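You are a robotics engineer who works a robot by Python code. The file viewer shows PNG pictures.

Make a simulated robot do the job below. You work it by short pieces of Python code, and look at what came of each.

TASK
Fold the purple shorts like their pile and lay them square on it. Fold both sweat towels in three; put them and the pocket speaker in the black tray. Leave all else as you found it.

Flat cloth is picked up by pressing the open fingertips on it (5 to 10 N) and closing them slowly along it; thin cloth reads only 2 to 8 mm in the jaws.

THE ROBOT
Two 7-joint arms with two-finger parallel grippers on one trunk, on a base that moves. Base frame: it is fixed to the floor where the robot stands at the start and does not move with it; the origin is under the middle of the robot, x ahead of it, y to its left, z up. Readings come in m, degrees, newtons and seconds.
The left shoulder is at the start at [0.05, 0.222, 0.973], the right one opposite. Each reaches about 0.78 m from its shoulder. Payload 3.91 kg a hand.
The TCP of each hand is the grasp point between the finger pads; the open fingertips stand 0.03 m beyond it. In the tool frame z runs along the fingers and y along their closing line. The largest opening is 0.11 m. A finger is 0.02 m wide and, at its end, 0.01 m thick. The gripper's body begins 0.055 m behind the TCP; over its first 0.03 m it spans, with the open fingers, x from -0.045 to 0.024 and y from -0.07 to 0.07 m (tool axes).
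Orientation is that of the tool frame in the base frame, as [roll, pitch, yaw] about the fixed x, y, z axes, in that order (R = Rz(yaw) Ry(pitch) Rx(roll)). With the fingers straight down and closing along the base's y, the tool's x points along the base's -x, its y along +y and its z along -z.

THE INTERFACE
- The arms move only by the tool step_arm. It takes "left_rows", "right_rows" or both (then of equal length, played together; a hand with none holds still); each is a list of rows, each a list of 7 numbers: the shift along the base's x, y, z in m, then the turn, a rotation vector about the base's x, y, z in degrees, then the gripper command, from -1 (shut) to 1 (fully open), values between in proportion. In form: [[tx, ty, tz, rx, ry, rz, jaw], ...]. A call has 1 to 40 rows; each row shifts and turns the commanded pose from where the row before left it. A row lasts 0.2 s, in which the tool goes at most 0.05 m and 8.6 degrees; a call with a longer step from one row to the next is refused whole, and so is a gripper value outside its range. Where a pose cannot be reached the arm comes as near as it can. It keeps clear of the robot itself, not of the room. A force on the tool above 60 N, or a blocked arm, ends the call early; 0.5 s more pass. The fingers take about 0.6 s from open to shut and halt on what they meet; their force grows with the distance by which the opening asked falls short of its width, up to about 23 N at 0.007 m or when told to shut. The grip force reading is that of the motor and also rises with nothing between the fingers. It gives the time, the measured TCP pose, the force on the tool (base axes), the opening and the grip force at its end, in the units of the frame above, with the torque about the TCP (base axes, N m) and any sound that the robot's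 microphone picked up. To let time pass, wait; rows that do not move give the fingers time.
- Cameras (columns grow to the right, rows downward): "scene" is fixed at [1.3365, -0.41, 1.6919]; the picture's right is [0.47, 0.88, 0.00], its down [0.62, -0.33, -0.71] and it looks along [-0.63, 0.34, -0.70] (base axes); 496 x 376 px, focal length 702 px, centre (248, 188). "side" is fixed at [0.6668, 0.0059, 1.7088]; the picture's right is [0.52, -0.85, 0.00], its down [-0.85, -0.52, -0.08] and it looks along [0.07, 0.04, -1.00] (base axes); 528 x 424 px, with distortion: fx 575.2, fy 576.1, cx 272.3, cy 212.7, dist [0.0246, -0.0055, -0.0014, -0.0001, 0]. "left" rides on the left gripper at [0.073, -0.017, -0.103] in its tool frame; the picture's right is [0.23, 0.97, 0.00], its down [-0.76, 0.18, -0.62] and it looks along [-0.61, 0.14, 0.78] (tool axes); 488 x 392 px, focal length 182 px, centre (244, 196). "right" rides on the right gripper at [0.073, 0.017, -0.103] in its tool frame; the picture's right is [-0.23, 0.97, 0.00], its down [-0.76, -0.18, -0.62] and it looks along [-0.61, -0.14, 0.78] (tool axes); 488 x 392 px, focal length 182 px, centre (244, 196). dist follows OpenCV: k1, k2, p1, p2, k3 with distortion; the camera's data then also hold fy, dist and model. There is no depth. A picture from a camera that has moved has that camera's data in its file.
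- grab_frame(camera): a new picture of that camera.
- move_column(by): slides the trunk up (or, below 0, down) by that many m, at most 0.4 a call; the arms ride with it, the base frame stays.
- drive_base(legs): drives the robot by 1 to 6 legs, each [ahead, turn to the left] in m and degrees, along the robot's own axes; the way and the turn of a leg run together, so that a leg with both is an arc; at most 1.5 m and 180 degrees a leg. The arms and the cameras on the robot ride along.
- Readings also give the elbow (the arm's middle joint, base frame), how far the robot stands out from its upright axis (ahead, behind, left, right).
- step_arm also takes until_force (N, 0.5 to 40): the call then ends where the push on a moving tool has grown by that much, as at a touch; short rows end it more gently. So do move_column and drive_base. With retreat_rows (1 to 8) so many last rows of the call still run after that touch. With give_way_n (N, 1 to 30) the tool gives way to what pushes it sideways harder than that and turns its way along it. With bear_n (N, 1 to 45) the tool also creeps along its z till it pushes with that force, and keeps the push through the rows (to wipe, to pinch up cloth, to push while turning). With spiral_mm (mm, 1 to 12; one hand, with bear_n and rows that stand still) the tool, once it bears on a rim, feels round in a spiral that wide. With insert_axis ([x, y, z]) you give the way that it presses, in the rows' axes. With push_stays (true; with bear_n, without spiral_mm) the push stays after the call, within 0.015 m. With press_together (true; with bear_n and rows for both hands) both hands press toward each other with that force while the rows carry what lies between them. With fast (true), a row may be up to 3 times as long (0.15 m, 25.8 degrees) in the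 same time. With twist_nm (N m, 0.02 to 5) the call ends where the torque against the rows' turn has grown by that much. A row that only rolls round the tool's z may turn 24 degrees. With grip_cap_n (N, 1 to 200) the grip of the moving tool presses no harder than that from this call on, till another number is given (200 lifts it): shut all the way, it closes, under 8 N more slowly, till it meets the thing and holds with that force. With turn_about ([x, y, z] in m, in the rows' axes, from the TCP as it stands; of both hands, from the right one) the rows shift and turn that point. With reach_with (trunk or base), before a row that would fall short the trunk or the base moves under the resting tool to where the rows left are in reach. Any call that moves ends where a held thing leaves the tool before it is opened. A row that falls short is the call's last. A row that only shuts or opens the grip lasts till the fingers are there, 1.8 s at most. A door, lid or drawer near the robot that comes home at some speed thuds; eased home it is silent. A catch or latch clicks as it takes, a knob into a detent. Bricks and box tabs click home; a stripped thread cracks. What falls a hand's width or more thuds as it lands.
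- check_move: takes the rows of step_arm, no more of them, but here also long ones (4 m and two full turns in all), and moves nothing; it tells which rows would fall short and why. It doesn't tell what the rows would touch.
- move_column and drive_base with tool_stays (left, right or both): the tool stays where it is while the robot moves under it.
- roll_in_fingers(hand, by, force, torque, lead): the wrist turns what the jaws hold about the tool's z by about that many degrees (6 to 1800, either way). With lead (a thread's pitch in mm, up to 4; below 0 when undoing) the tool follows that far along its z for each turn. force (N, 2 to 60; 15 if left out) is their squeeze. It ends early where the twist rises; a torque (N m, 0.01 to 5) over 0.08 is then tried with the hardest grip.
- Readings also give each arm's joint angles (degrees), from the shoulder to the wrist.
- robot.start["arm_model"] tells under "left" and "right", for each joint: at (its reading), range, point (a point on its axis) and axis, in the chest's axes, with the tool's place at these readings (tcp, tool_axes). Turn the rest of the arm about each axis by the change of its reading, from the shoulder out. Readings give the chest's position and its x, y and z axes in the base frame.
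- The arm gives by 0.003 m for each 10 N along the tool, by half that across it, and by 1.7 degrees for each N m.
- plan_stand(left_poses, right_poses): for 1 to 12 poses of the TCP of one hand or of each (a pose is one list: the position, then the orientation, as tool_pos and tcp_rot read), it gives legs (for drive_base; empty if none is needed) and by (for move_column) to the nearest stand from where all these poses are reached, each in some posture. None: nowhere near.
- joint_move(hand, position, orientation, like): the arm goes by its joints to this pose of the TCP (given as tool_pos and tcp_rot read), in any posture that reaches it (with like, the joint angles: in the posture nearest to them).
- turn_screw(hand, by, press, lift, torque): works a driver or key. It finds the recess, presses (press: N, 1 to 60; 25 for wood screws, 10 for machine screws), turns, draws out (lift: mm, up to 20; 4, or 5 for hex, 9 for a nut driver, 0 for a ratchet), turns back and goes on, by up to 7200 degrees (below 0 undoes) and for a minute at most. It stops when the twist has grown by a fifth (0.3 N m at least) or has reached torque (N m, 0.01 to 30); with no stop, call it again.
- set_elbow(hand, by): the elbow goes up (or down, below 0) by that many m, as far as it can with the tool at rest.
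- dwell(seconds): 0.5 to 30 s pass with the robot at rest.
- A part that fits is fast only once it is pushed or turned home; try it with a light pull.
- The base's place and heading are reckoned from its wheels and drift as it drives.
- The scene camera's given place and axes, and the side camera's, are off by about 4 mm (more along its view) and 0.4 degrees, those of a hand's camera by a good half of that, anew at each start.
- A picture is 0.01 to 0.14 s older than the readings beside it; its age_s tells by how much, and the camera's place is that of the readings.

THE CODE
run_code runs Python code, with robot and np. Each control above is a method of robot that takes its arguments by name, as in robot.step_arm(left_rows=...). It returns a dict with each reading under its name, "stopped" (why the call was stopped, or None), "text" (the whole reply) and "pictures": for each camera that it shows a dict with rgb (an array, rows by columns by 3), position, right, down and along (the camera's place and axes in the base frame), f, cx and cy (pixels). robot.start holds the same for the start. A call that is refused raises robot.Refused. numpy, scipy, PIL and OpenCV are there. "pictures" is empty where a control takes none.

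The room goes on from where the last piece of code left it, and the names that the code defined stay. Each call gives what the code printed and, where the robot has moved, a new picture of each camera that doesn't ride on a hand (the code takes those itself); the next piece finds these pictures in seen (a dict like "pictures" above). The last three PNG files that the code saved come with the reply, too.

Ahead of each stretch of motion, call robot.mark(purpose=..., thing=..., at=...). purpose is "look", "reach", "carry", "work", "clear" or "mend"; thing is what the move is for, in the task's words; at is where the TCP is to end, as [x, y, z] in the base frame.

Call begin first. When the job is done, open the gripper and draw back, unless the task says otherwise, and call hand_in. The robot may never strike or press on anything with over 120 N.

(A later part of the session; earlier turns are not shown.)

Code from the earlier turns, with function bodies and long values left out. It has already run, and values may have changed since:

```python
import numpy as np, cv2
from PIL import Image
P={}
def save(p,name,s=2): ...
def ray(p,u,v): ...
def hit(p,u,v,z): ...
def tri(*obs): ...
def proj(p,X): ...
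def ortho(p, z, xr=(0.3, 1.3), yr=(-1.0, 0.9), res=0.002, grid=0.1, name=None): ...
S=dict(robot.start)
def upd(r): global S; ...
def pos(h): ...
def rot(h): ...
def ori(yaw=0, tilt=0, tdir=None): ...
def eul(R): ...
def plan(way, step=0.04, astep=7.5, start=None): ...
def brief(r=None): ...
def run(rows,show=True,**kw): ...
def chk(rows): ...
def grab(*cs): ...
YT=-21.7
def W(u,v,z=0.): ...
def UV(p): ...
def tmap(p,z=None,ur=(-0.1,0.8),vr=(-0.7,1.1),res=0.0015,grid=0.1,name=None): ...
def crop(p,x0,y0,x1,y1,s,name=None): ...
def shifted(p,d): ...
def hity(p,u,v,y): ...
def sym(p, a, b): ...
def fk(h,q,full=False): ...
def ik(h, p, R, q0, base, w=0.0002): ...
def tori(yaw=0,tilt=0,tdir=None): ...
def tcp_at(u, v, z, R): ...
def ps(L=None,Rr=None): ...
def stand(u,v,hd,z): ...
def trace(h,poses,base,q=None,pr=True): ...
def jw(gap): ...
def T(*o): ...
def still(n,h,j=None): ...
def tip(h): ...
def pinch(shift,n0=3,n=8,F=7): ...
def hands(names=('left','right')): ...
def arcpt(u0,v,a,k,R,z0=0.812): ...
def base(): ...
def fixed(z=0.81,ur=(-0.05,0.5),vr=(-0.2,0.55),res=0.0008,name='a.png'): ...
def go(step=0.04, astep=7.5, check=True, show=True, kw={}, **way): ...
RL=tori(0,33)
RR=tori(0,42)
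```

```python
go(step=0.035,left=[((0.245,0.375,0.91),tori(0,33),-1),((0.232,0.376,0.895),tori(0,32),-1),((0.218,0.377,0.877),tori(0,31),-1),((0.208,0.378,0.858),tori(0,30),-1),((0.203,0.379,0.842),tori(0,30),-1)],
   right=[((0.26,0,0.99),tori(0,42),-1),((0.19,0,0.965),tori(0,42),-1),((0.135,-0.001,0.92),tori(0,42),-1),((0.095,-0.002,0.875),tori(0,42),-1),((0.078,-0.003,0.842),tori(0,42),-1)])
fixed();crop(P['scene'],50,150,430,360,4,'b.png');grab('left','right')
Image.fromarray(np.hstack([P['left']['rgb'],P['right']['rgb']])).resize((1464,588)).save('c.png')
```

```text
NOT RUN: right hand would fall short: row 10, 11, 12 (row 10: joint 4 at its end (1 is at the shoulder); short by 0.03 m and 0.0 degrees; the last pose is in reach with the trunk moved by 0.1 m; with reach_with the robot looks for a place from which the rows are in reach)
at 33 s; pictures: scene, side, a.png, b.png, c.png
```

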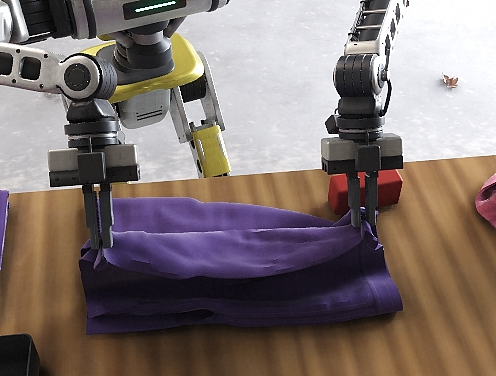

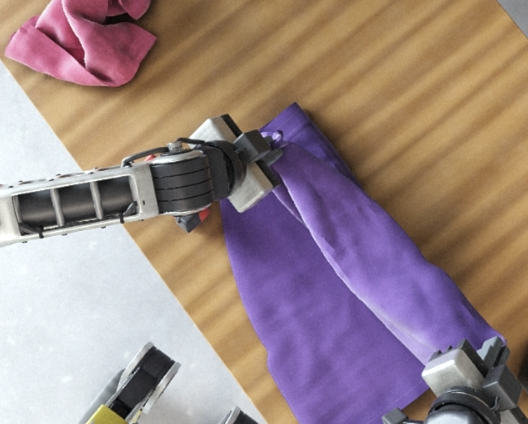

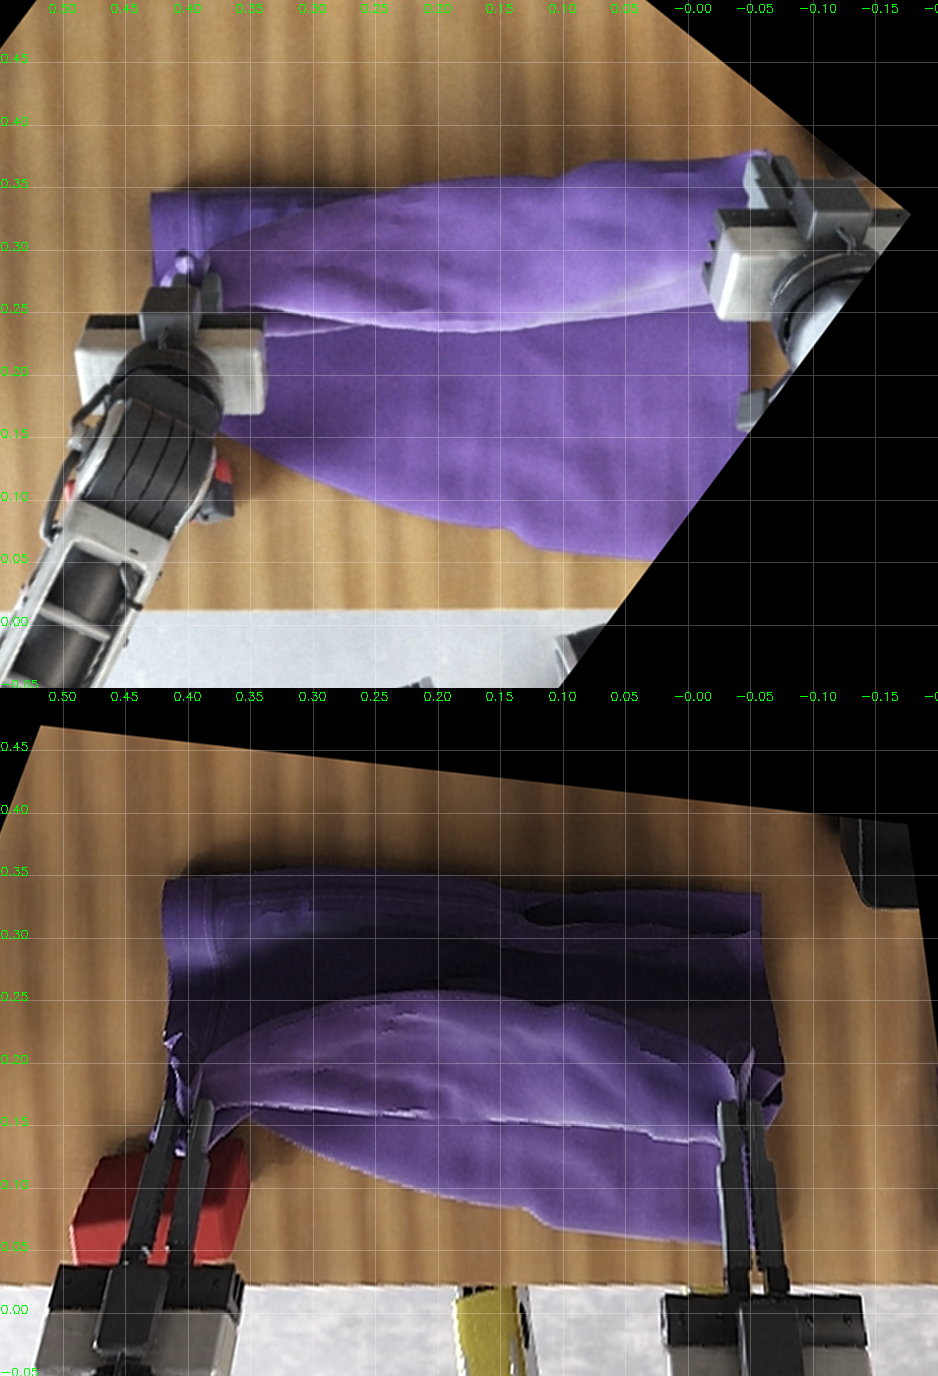

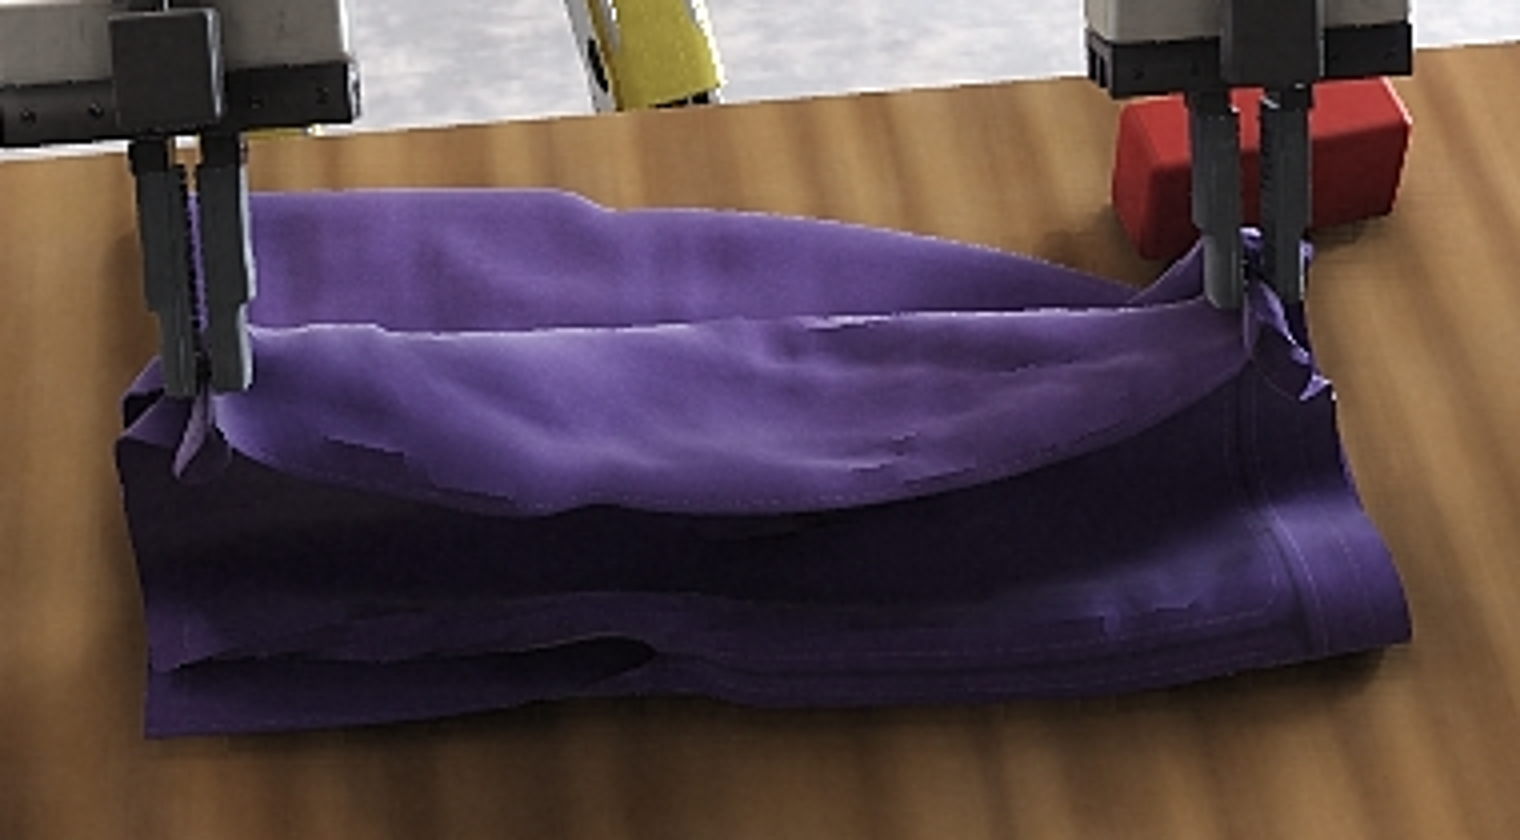

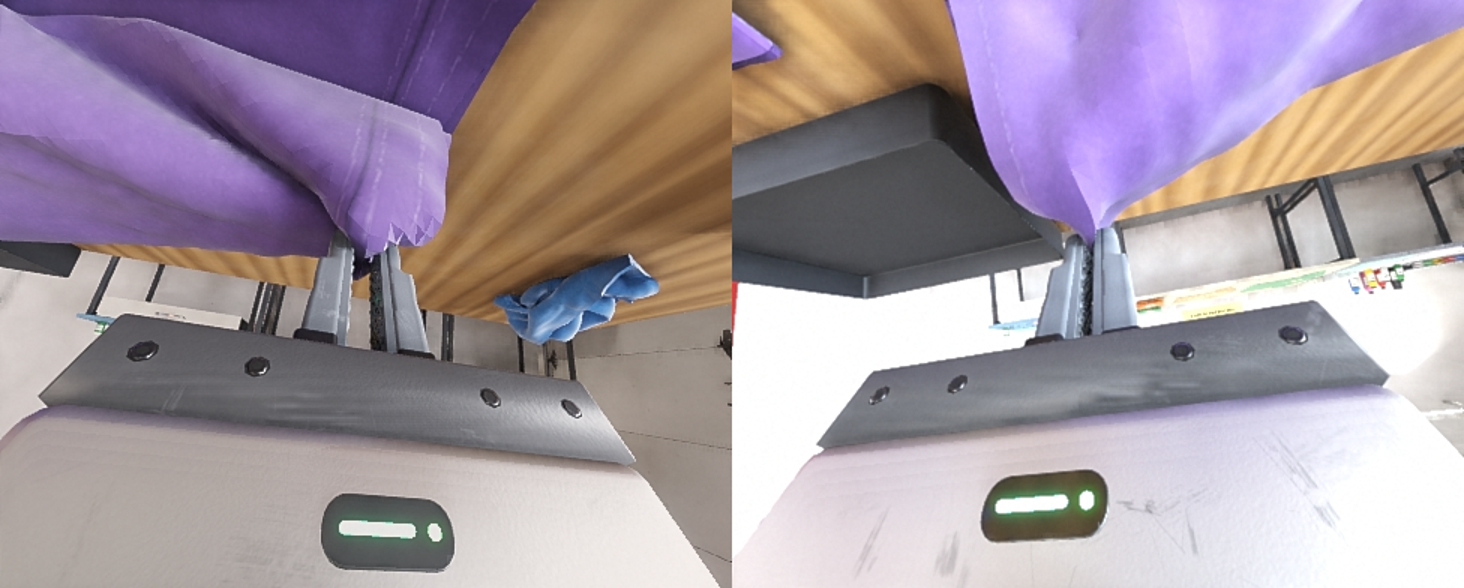

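```python
r=go(step=0.035,left=[((0.245,0.377,0.91),tori(0,33),-1),((0.232,0.379,0.895),tori(0,32),-1),((0.218,0.381,0.877),tori(0,31),-1),((0.208,0.382,0.858),tori(0,30),-1),((0.203,0.383,0.842),tori(0,30),-1)],
   right=[((0.26,-0.002,0.99),tori(0,40),-1),((0.19,-0.004,0.965),tori(0,36),-1),((0.135,-0.006,0.92),tori(0,31),-1),((0.095,-0.007,0.875),tori(0,27),-1),((0.080,-0.008,0.842),tori(0,26),-1)])
def both(name='c.png'):
    grab('left','right');Image.fromarray(np.hstack([P['left']['rgb'][:300],P['right']['rgb'][:300]])).resize((1708,525),Image.BICUBIC).save(name)
if r: fixed();crop(P['scene'],50,150,430,360,4,'b.png');both()
```

```text
left [0.7321 0.1185 0.8676] [-179.3, 29.9, 158.2] F [-2.2, -7.1, 0.5] gap 0.0113 gf 23.2 q [110.3, 37.7, -119.1, 92.3, 87.0, -48.5, 39.8] el [0.46, 0.364, 1.108]
right [ 0.4769 -0.1979  0.8691] [179.6, 26.6, 158.2] F [6.6, 3.3, 0.5] gap 0.0038 gf 23.2 q [115.7, 45.4, -113.9, 142.9, -108.1, 83.1, -64.5] el [0.371, -0.443, 1.121]
base [0.1472, -0.0025, -4.2] chest [0.1483, -0.0045, 1.0322] out [0.6, 0.29, 0.46, 0.49] t 35.1 stopped None
tips [0.2024 0.3804 0.8416] [ 0.0807 -0.0074  0.8423]
at 35 s; pictures: scene, side, a.png, b.png, c.png
```

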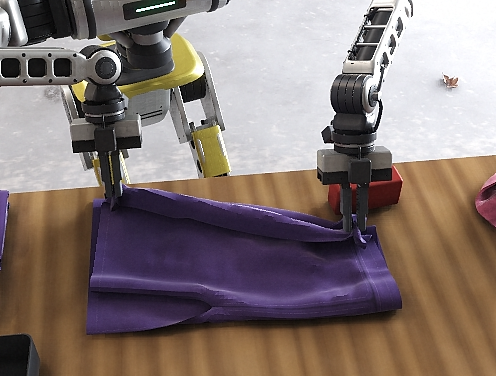

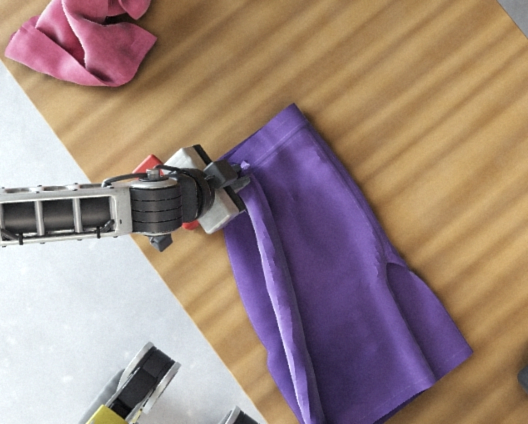

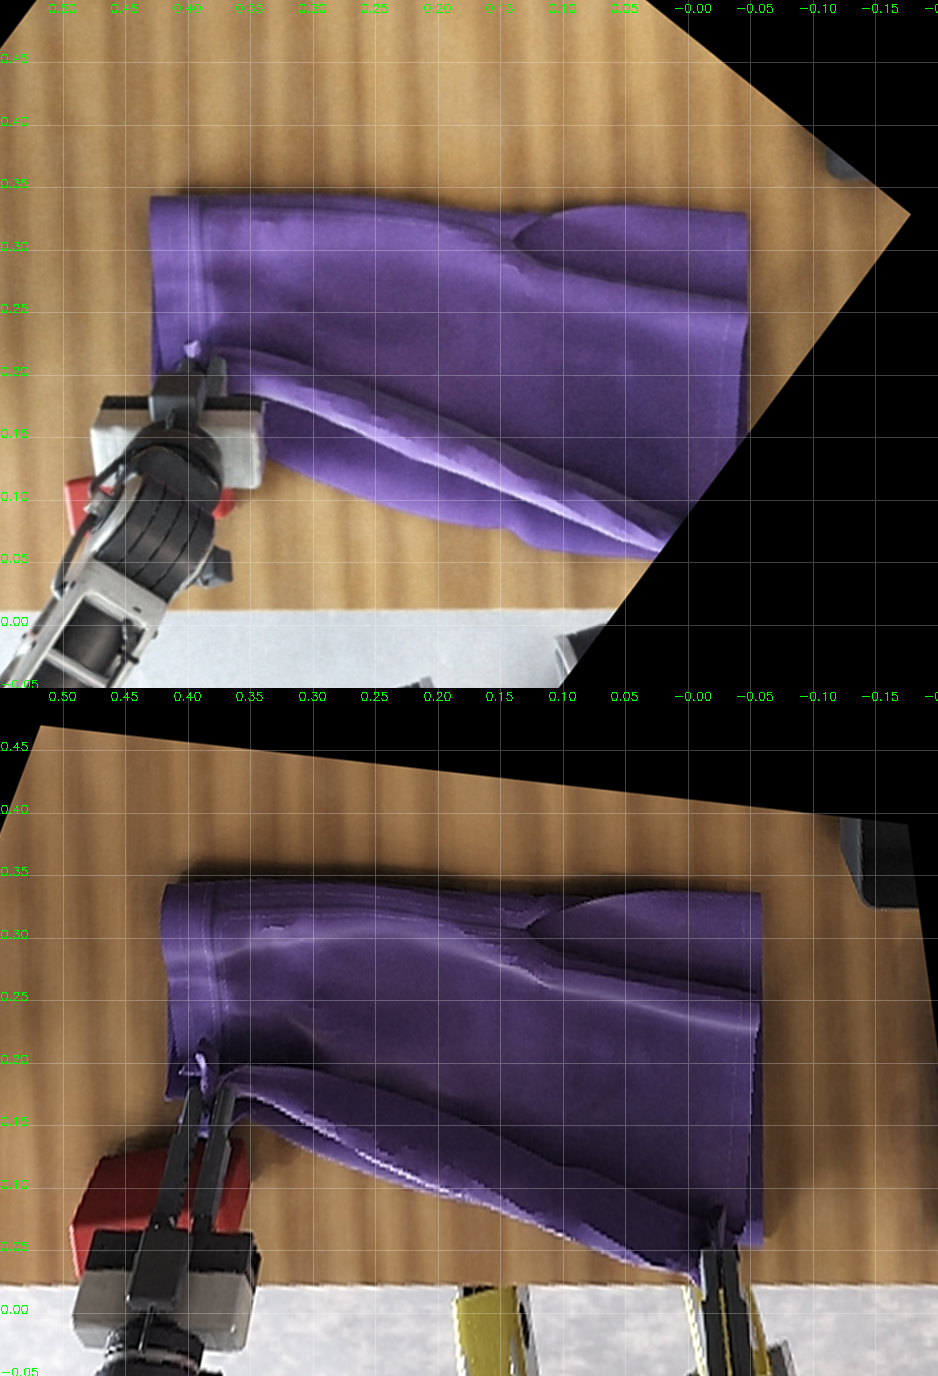

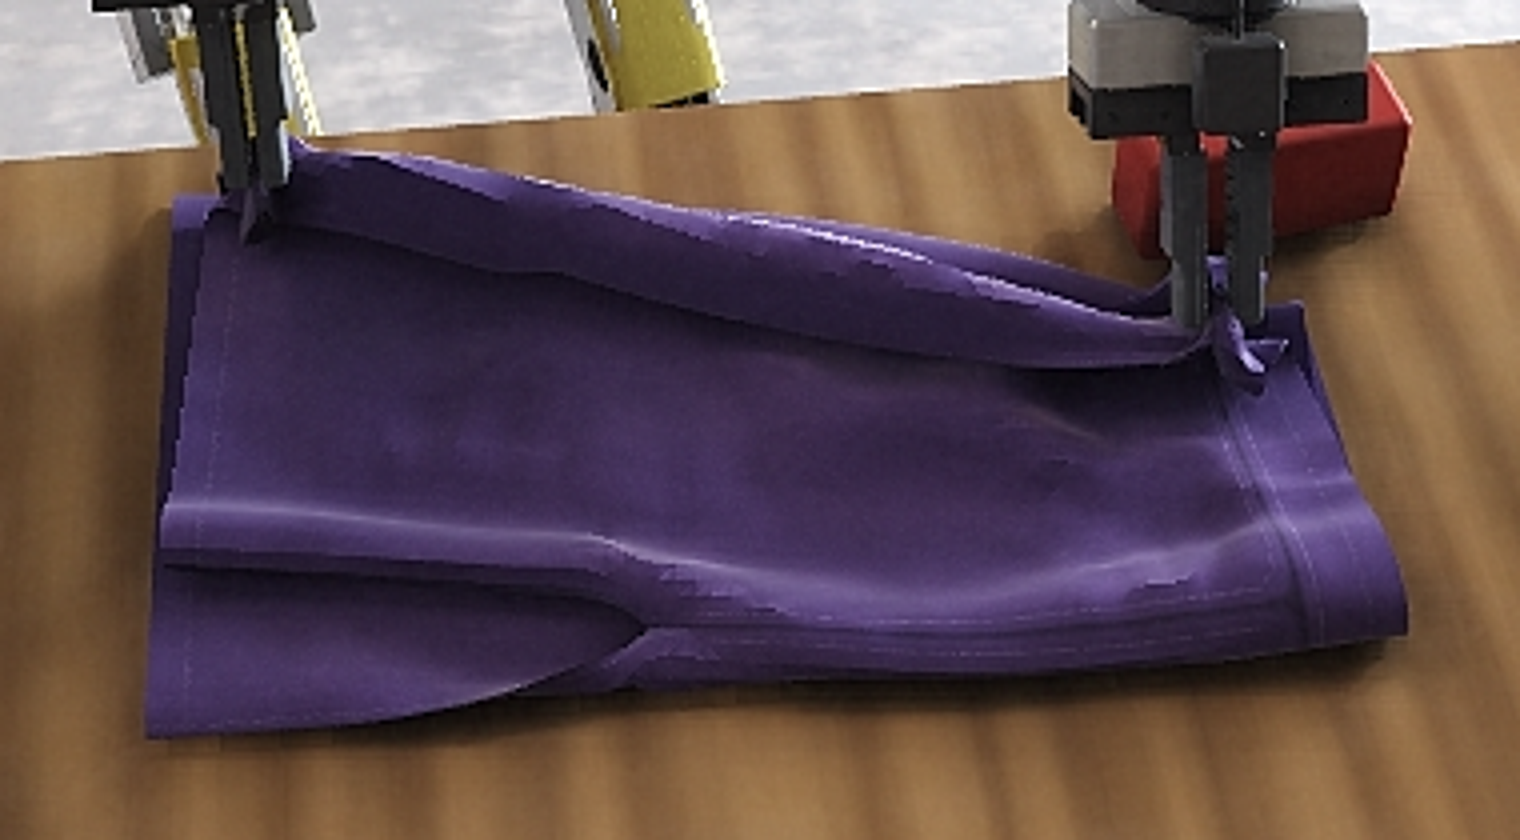

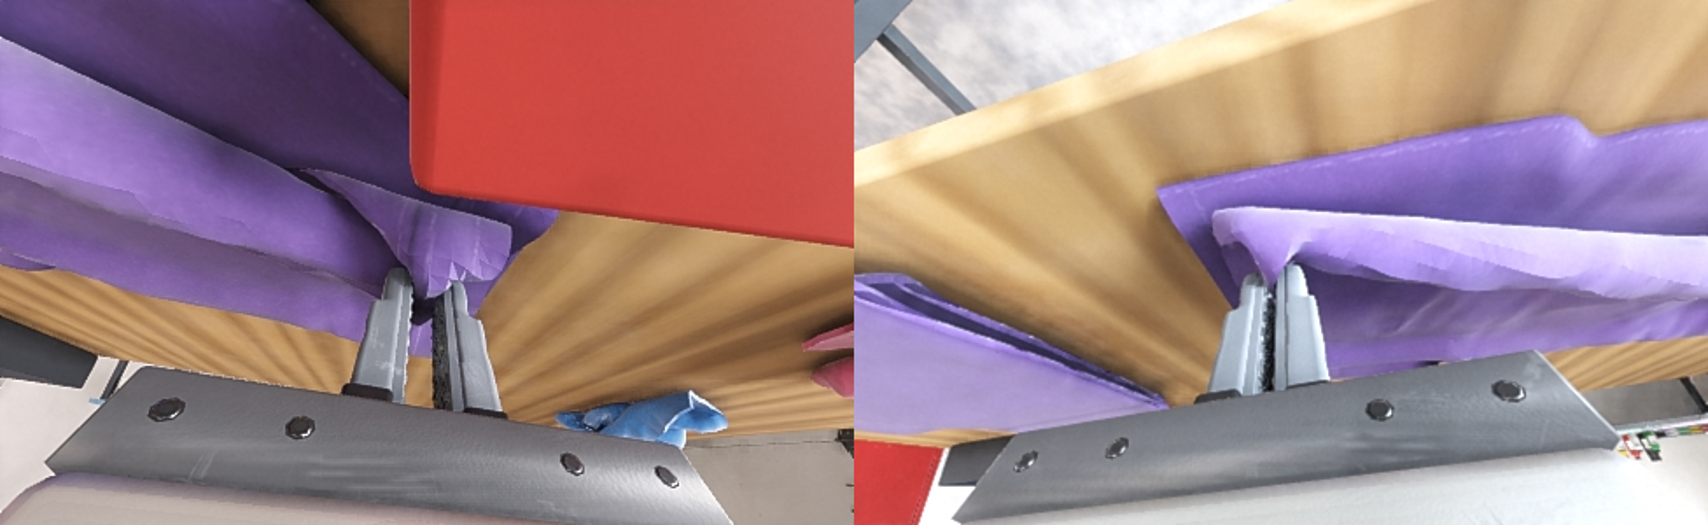

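```python
brief()
robot.mark(purpose='mend',thing='purple shorts',at=W(0.35,-0.002,1.075).tolist())
r=go(step=0.04,left=[((0.222,0.377,0.875),tori(0,33),-1),((0.26,0.376,0.912),tori(0,38),-1),((0.315,0.376,0.94),tori(0,43),-1),((0.37,0.376,0.952),tori(0,46),-1)],
   right=[((0.125,-0.002,0.90),tori(0,29),-1),((0.20,-0.002,0.975),tori(0,35),-1),((0.29,-0.002,1.035),tori(0,41),-1),((0.38,-0.002,1.06),tori(0,45),-1)])
if r: fixed();crop(P['scene'],50,150,430,376,4,'b.png');both()
```

```text
left [0.7321 0.1185 0.8676] [-179.3, 29.9, 158.2] F [-2.2, -7.1, 0.5] gap 0.0113 gf 23.2 q [110.3, 37.7, -119.1, 92.3, 87.0, -48.5, 39.8] el [0.46, 0.364, 1.108]
right [ 0.4769 -0.1979  0.8691] [179.6, 26.6, 158.2] F [6.6, 3.3, 0.5] gap 0.0038 gf 23.2 q [115.7, 45.4, -113.9, 142.9, -108.1, 83.1, -64.5] el [0.371, -0.443, 1.121]
base [0.1472, -0.0025, -4.2] chest [0.1483, -0.0045, 1.0322] out [0.6, 0.29, 0.46, 0.49] t 35.1 stopped None
left [0.8815 0.0565 0.9732] [179.9, 45.9, 158.7] F [0.3, -1.5, -2.1] gap 0.0107 gf 22.7 q [103.4, 14.6, -105.4, 45.5, 95.3, -46.1, 17.1] el [0.504, 0.249, 1.096]
right [ 0.7493 -0.3011  1.0817] [-179.6, 44.5, 158.4] F [1.6, -0.1, -1.4] gap 0.0038 gf 23.1 q [122.7, 35.6, -106.6, 77.7, -103.2, 75.1, -120.0] el [0.386, -0.403, 1.165]
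base [0.1472, -0.0025, -4.2] chest [0.1481, -0.0044, 1.0331] out [0.76, 0.29, 0.35, 0.45] t 38.0 stopped None
tips [0.3707 0.3786 0.9523] [ 0.3796 -0.0029  1.0603]
at 40 s; pictures: scene, side, a.png, b.png, c.png
```

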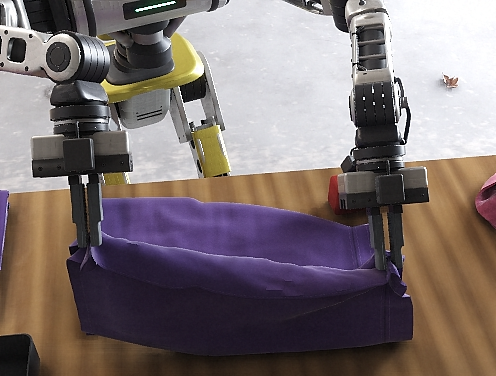

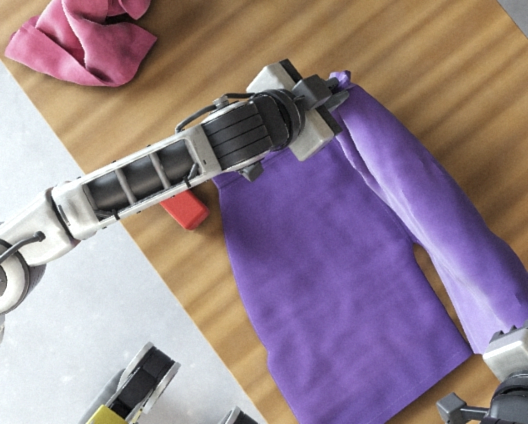

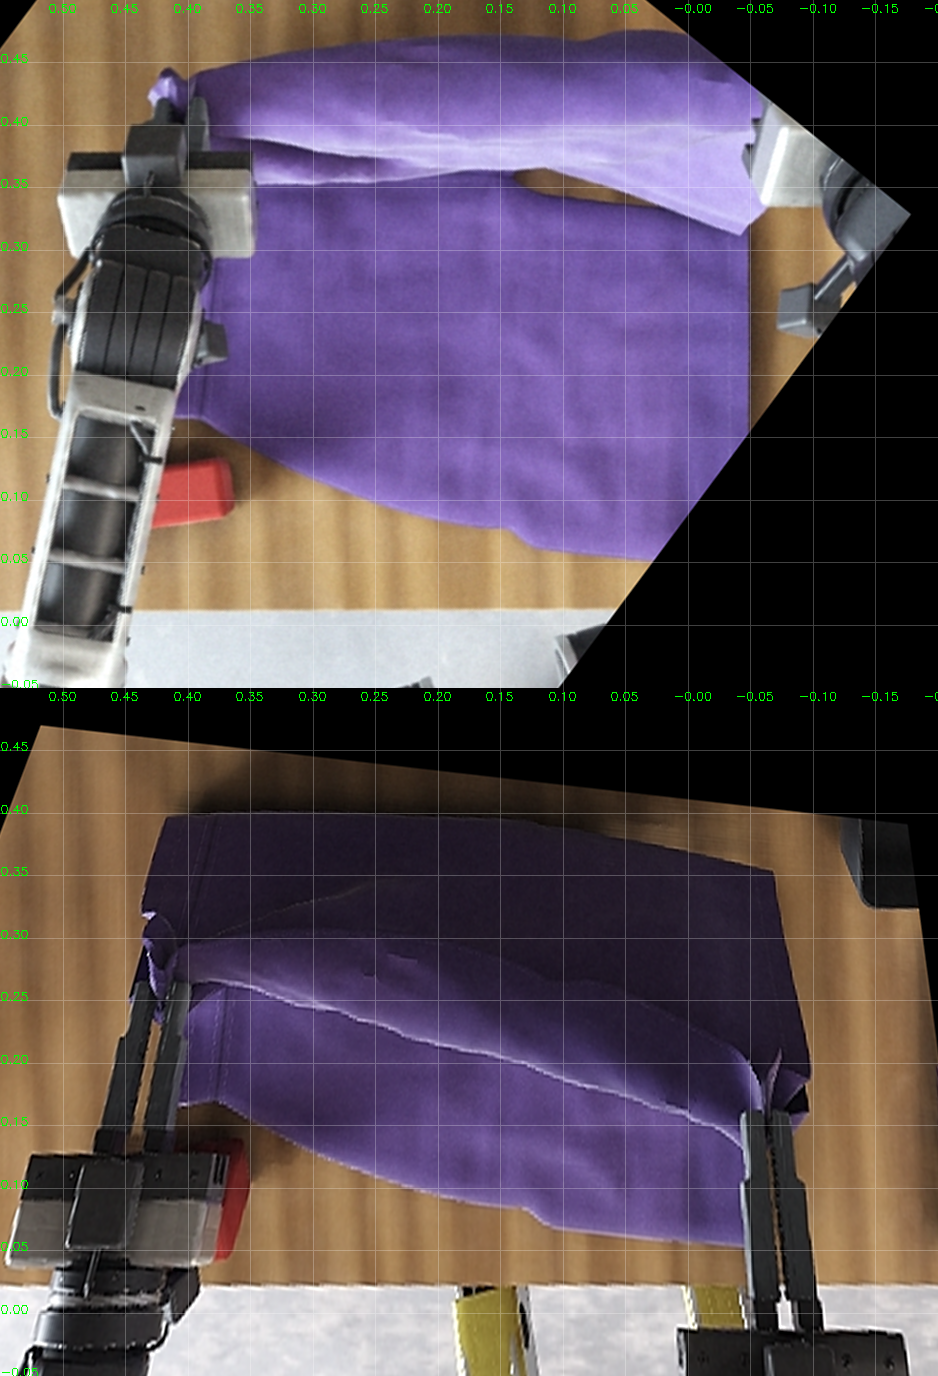

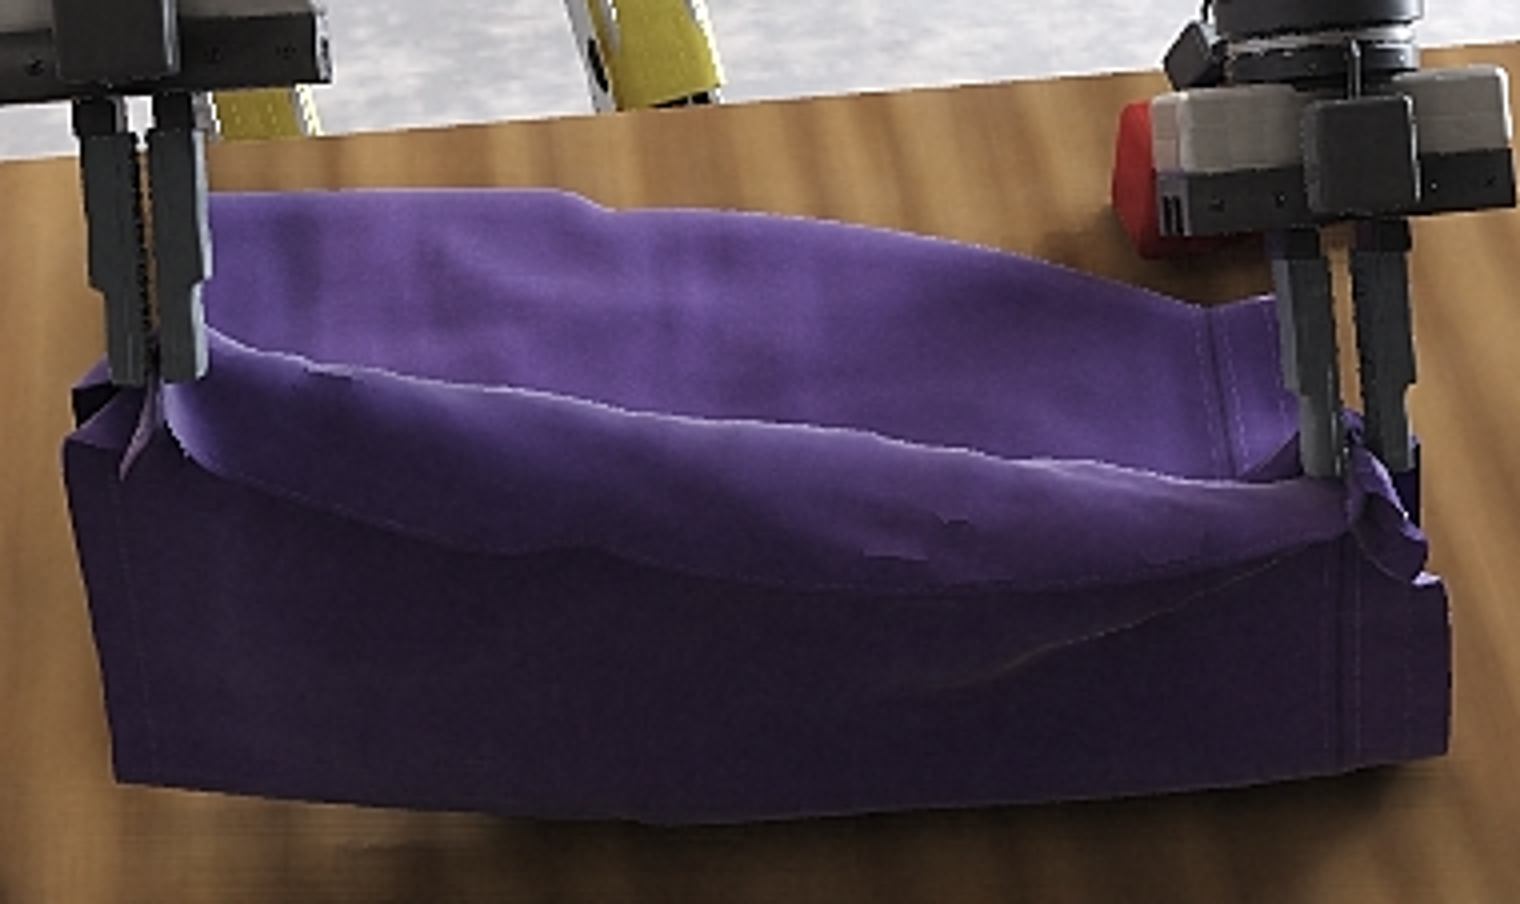

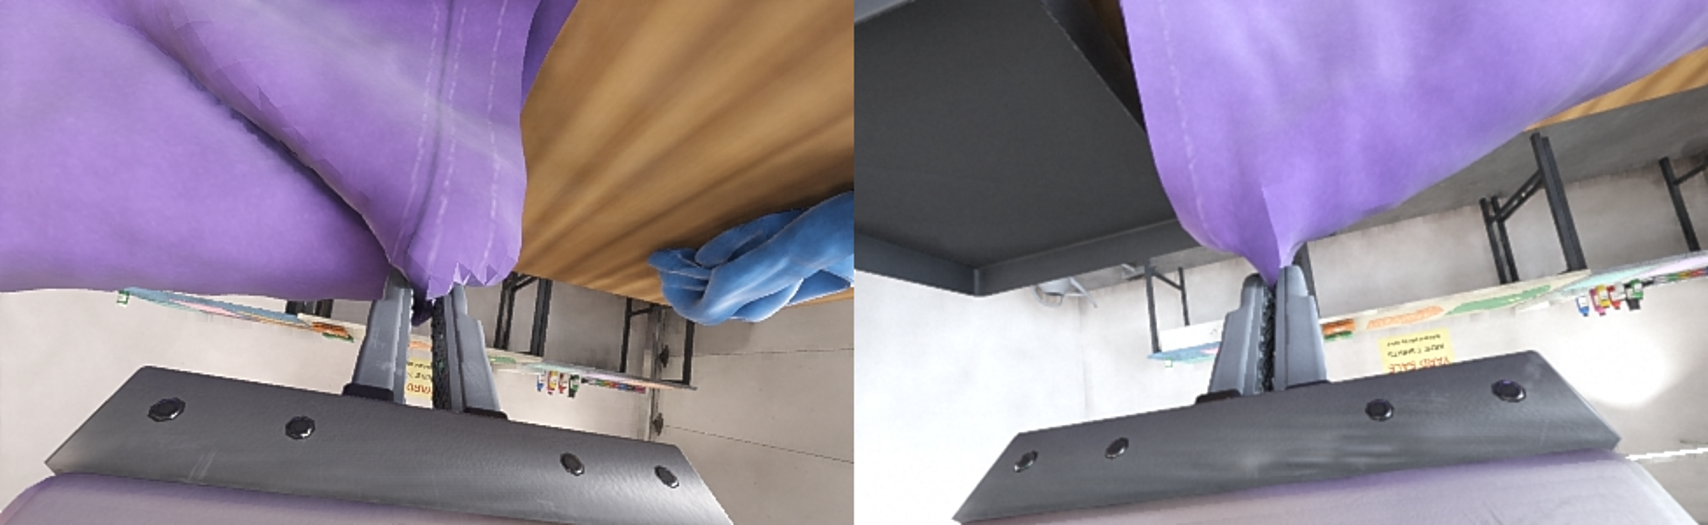

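```python
print(T((P['scene'],79.5,345),(P['side'],475,354)))
crop(P['side'],380,200,528,424,5,'a.png');
im=crop(P['scene'],50,220,250,376,6);Image.fromarray((255*(im/255.)**0.5).astype(np.uint8)).save('b.png')
```

```text
(array([ 0.3349, -0.0671,  0.779 ]), [0.0058, 0.0058])
at 40 s; pictures: a.png, b.png
```

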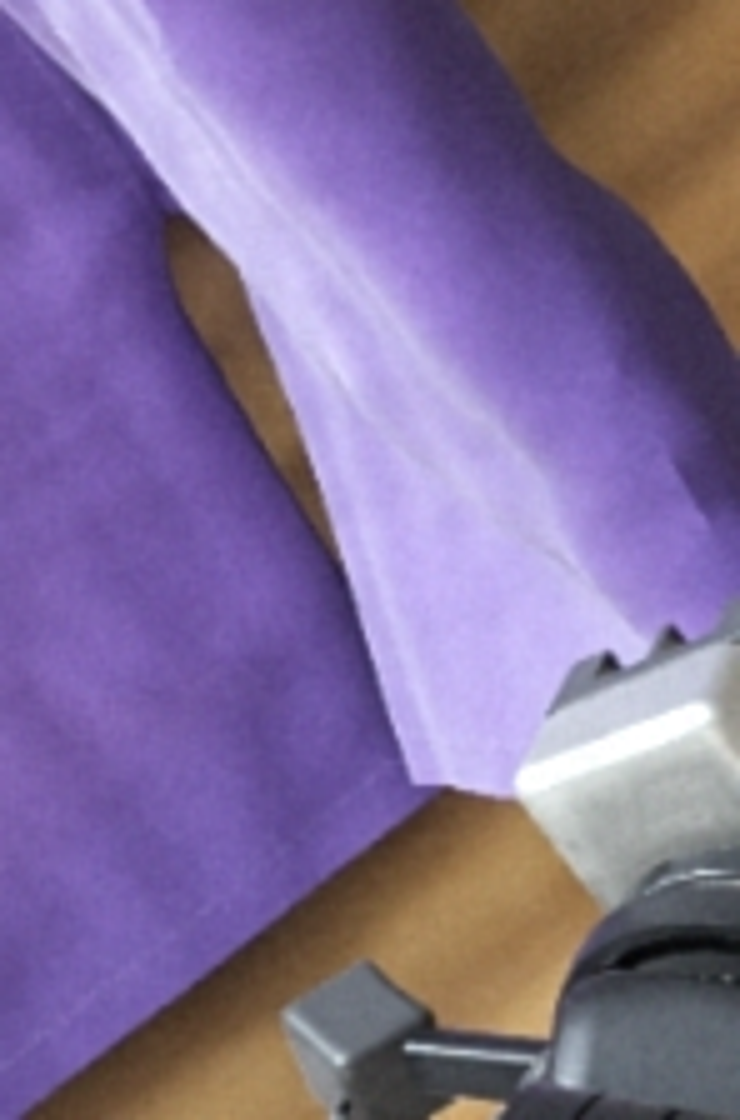

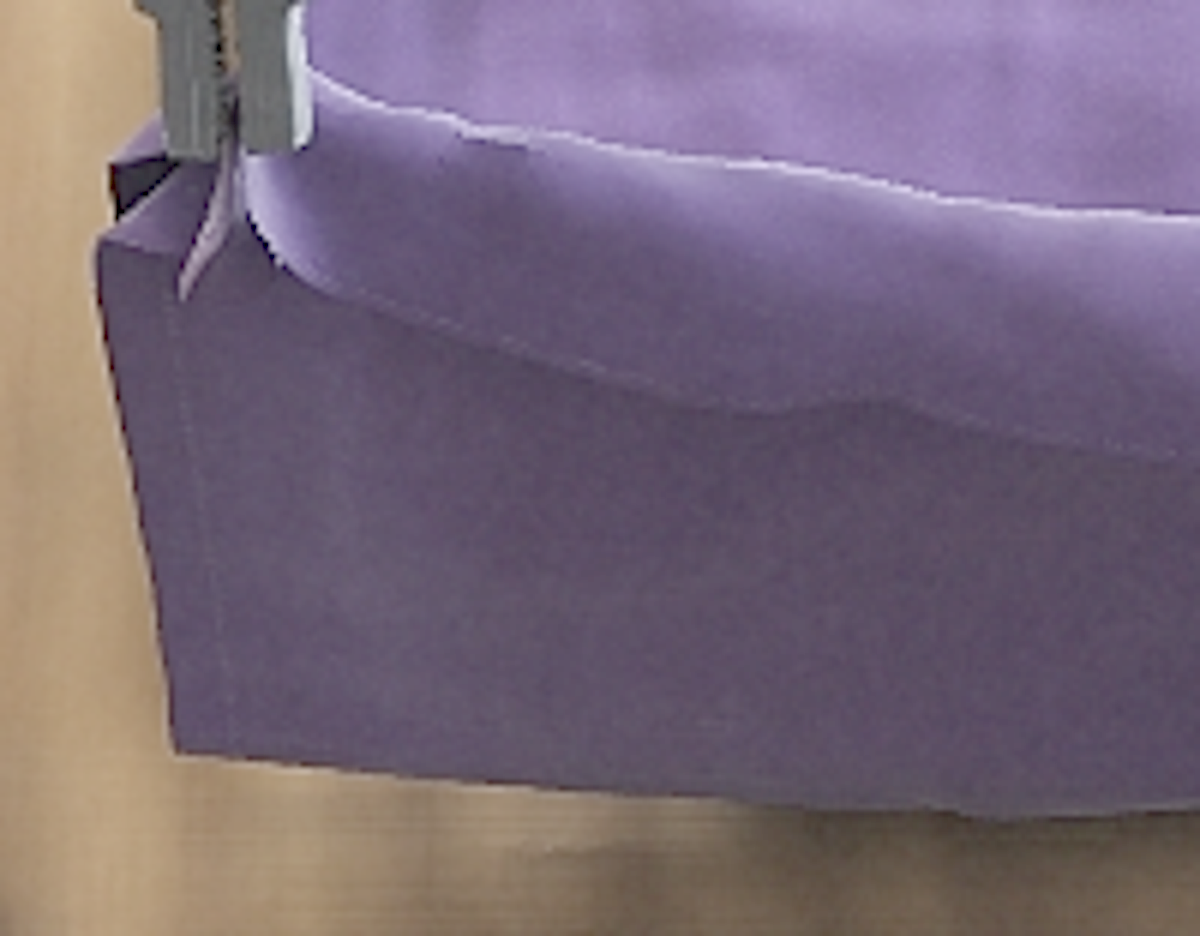

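```python
robot.mark(purpose='work',thing='purple shorts',at=W(0.10,-0.002,0.866).tolist())
r=go(step=0.035,left=[((0.345,0.376,0.945),tori(0,46),-1),((0.315,0.376,0.932),tori(0,45),-1),((0.28,0.376,0.905),tori(0,43),-1),((0.25,0.377,0.875),tori(0,41),-1),((0.222,0.378,0.842),tori(0,40),-1)],
   right=[((0.345,-0.002,1.028),tori(0,45),-1),((0.295,-0.002,1.0),tori(0,44),-1),((0.235,-0.002,0.958),tori(0,42),-1),((0.175,-0.003,0.905),tori(0,38),-1),((0.120,-0.004,0.842),tori(0,35),-1)])
if r: fixed();crop(P['scene'],50,150,430,376,4,'b.png');both()
```

```text
left [0.7446 0.11   0.8641] [179.7, 40.1, 157.9] F [-0.8, -2.3, -1.6] gap 0.011 gf 22.7 q [109.6, 38.4, -121.7, 96.1, 70.3, -39.8, 53.6] el [0.46, 0.367, 1.104]
right [ 0.5112 -0.2074  0.8662] [-179.7, 35.1, 158.4] F [3.4, 1.7, -0.9] gap 0.0038 gf 22.8 q [113.9, 43.7, -117.1, 140.2, -119.3, 84.9, -63.5] el [0.379, -0.437, 1.116]
base [0.1472, -0.0025, -4.2] chest [0.1483, -0.0045, 1.0324] out [0.62, 0.29, 0.47, 0.48] t 43.0 stopped None
tips [0.2215 0.3775 0.8412] [ 0.1199 -0.0038  0.8417]
at 43 s; pictures: scene, side, a.png, b.png, c.png
```

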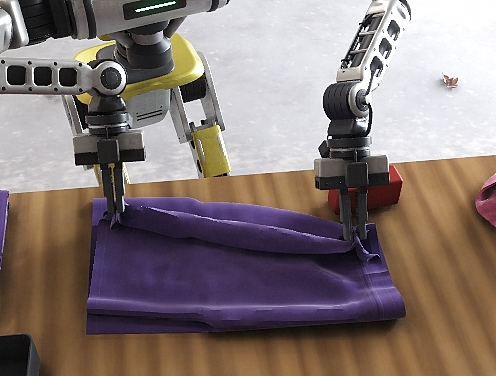

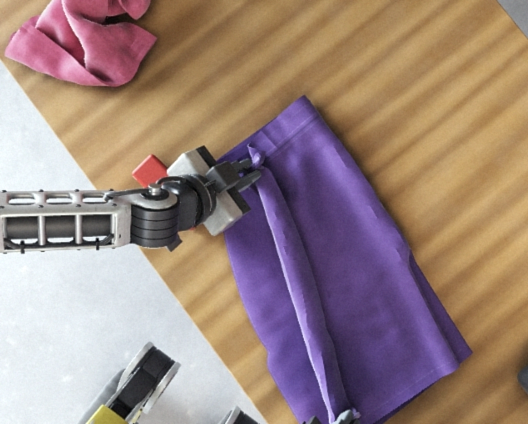

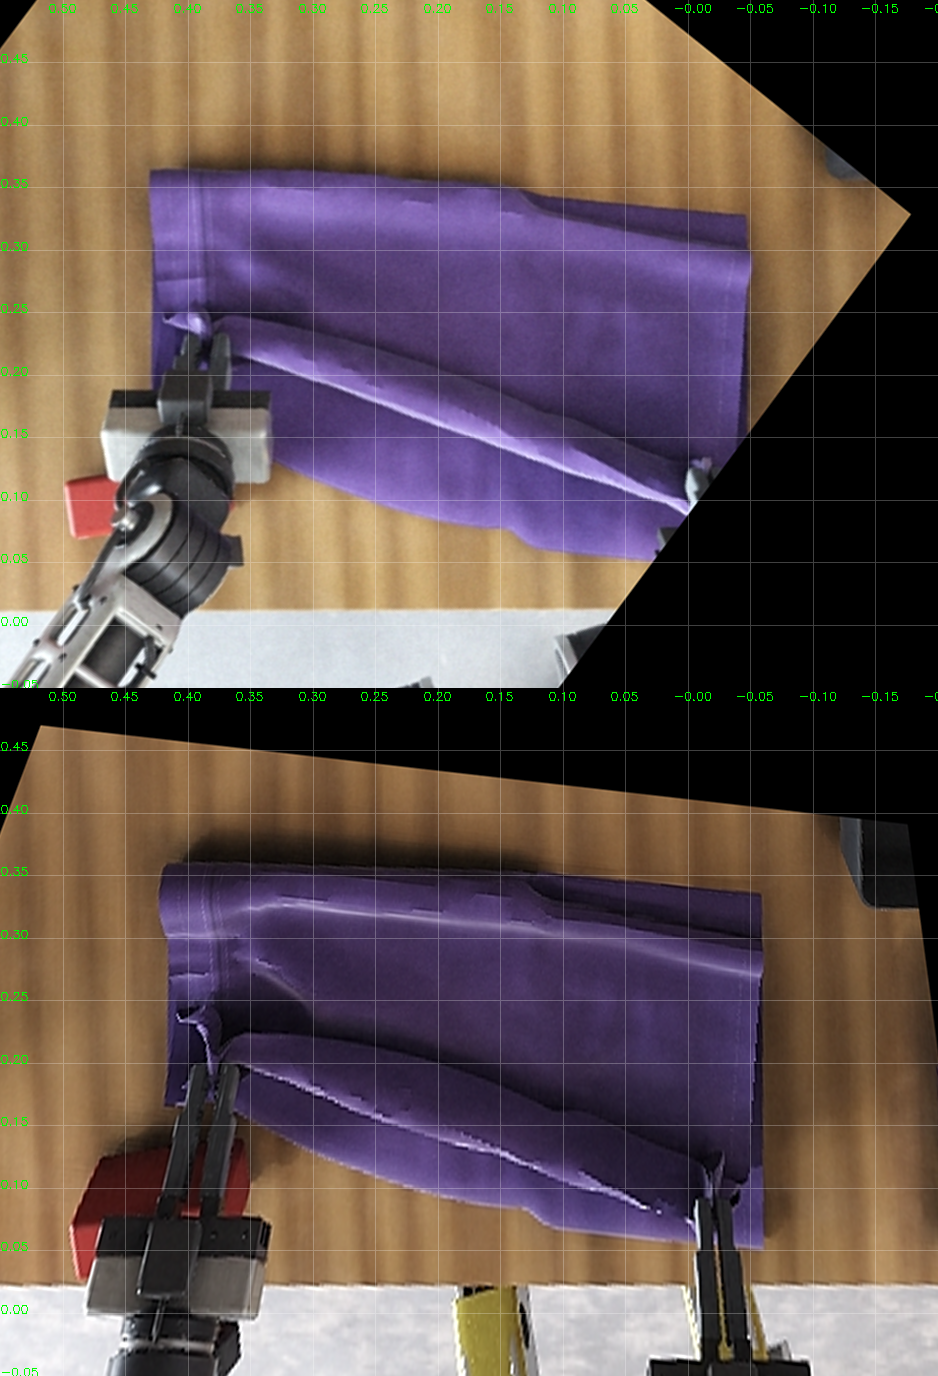

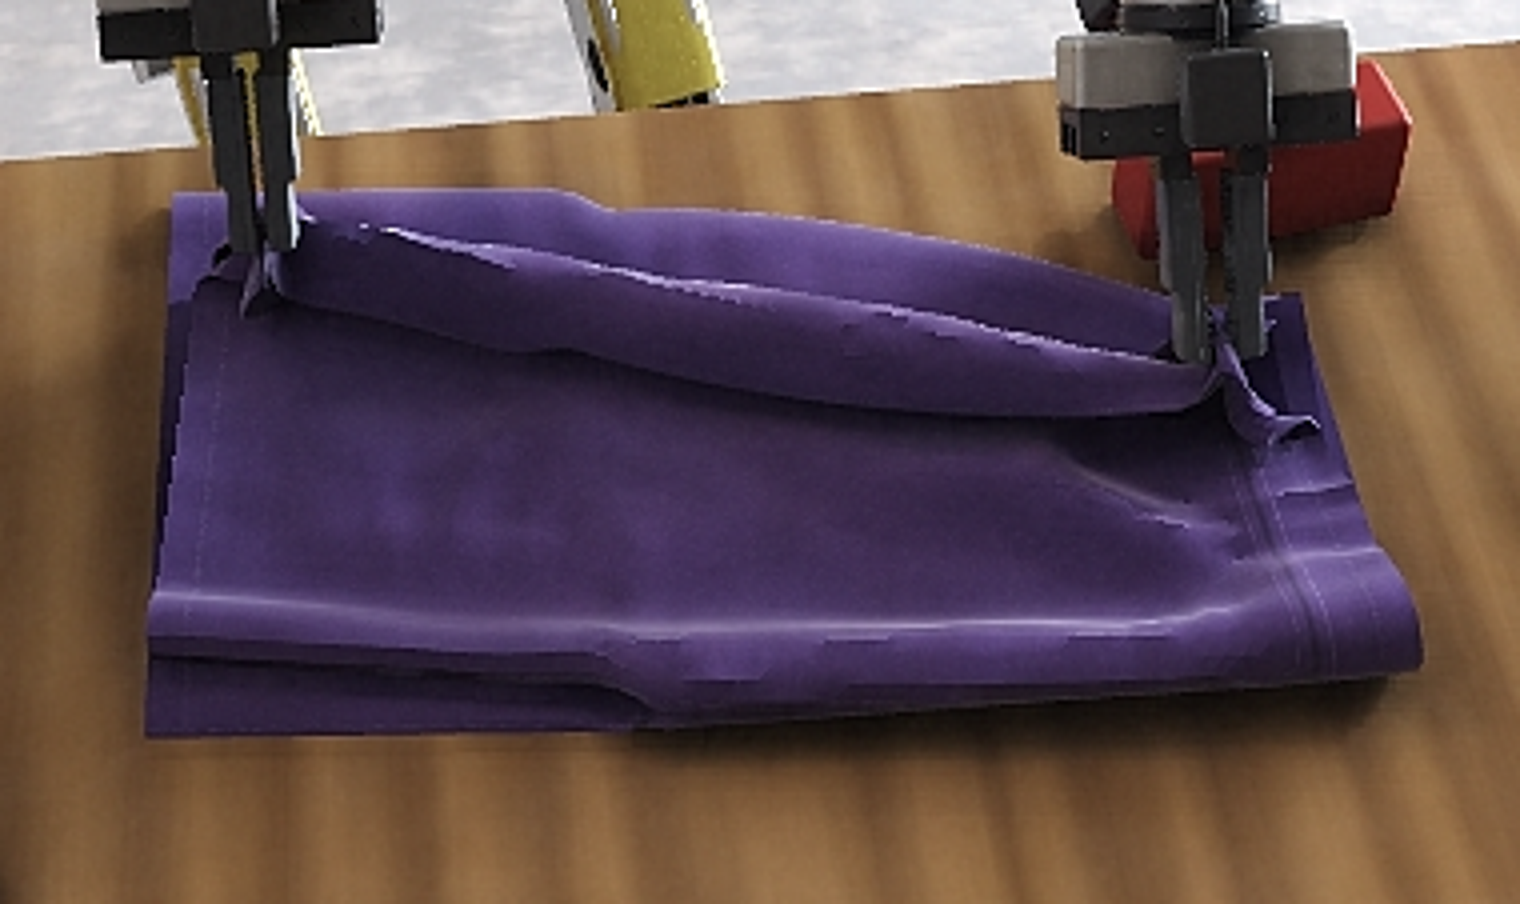

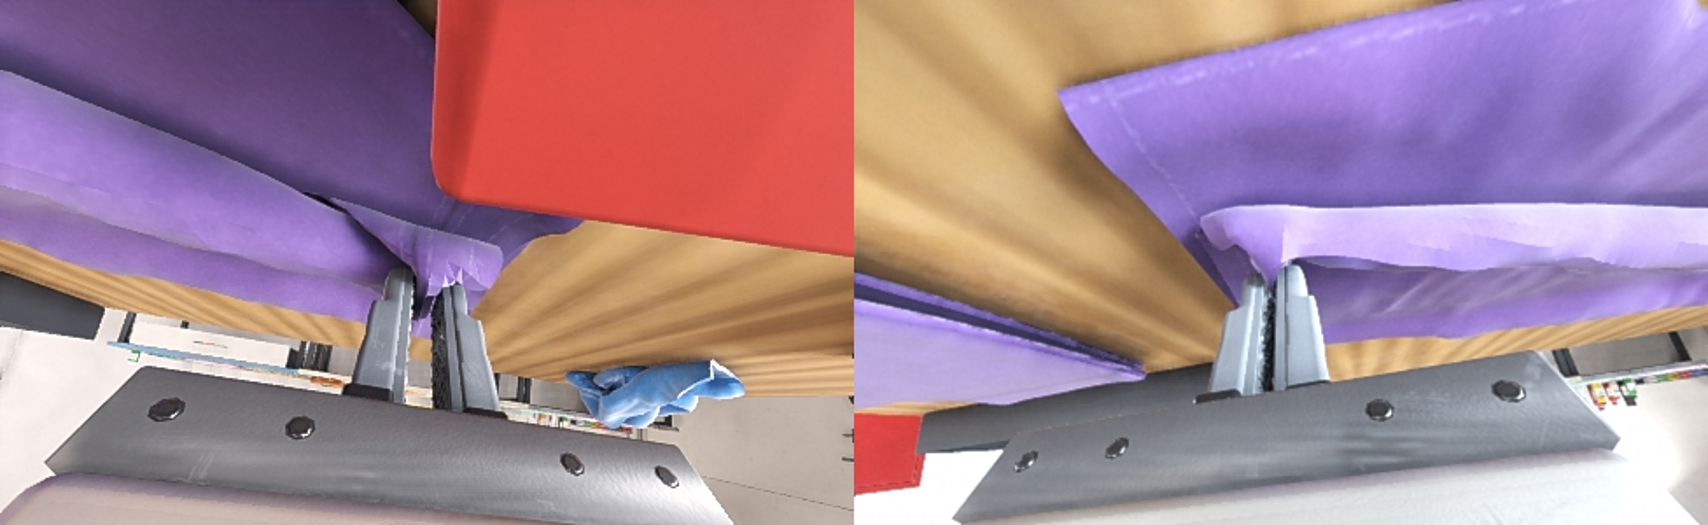

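```python
robot.mark(purpose='clear',thing='purple shorts',at=W(0.10,0.38,0.96).tolist())
r=go(step=0.035,left=[((0.212,0.380,0.846),None,-1),((0.208,0.382,0.848),None,jw(0.035),2),((0.18,0.384,0.875),tori(0,35),jw(0.04)),((0.14,0.384,0.94),tori(0,25),jw(0.04))],
   right=[((0.116,-0.004,0.846),None,-1),((0.112,-0.006,0.848),None,jw(0.03),2),((0.085,-0.008,0.875),tori(0,25),jw(0.04)),((0.07,-0.008,0.94),tori(0,12),jw(0.04))])
if r: fixed();crop(P['scene'],50,150,430,376,4,'b.png');both()
```

```text
left [0.6796 0.1442 0.9672] [179.9, 24.8, 158.5] F [-1.6, -1.8, -1.5] gap 0.0403 gf 0.0 q [125.1, 43.9, -116.7, 99.9, 99.8, -64.5, 35.6] el [0.419, 0.393, 1.156]
right [ 0.4731 -0.197   0.9693] [179.9, 12.1, 158.3] F [0.8, -1.2, -1.0] gap 0.0397 gf 0.1 q [126.3, 49.1, -101.2, 129.5, -73.4, 89.4, -84.7] el [0.337, -0.454, 1.154]
base [0.1472, -0.0025, -4.2] chest [0.1483, -0.0044, 1.0327] out [0.55, 0.29, 0.49, 0.5] t 46.0 stopped None
tips [0.1417 0.3854 0.94  ] [ 0.0697 -0.0081  0.94  ]
at 46 s; pictures: scene, side, a.png, b.png, c.png
```

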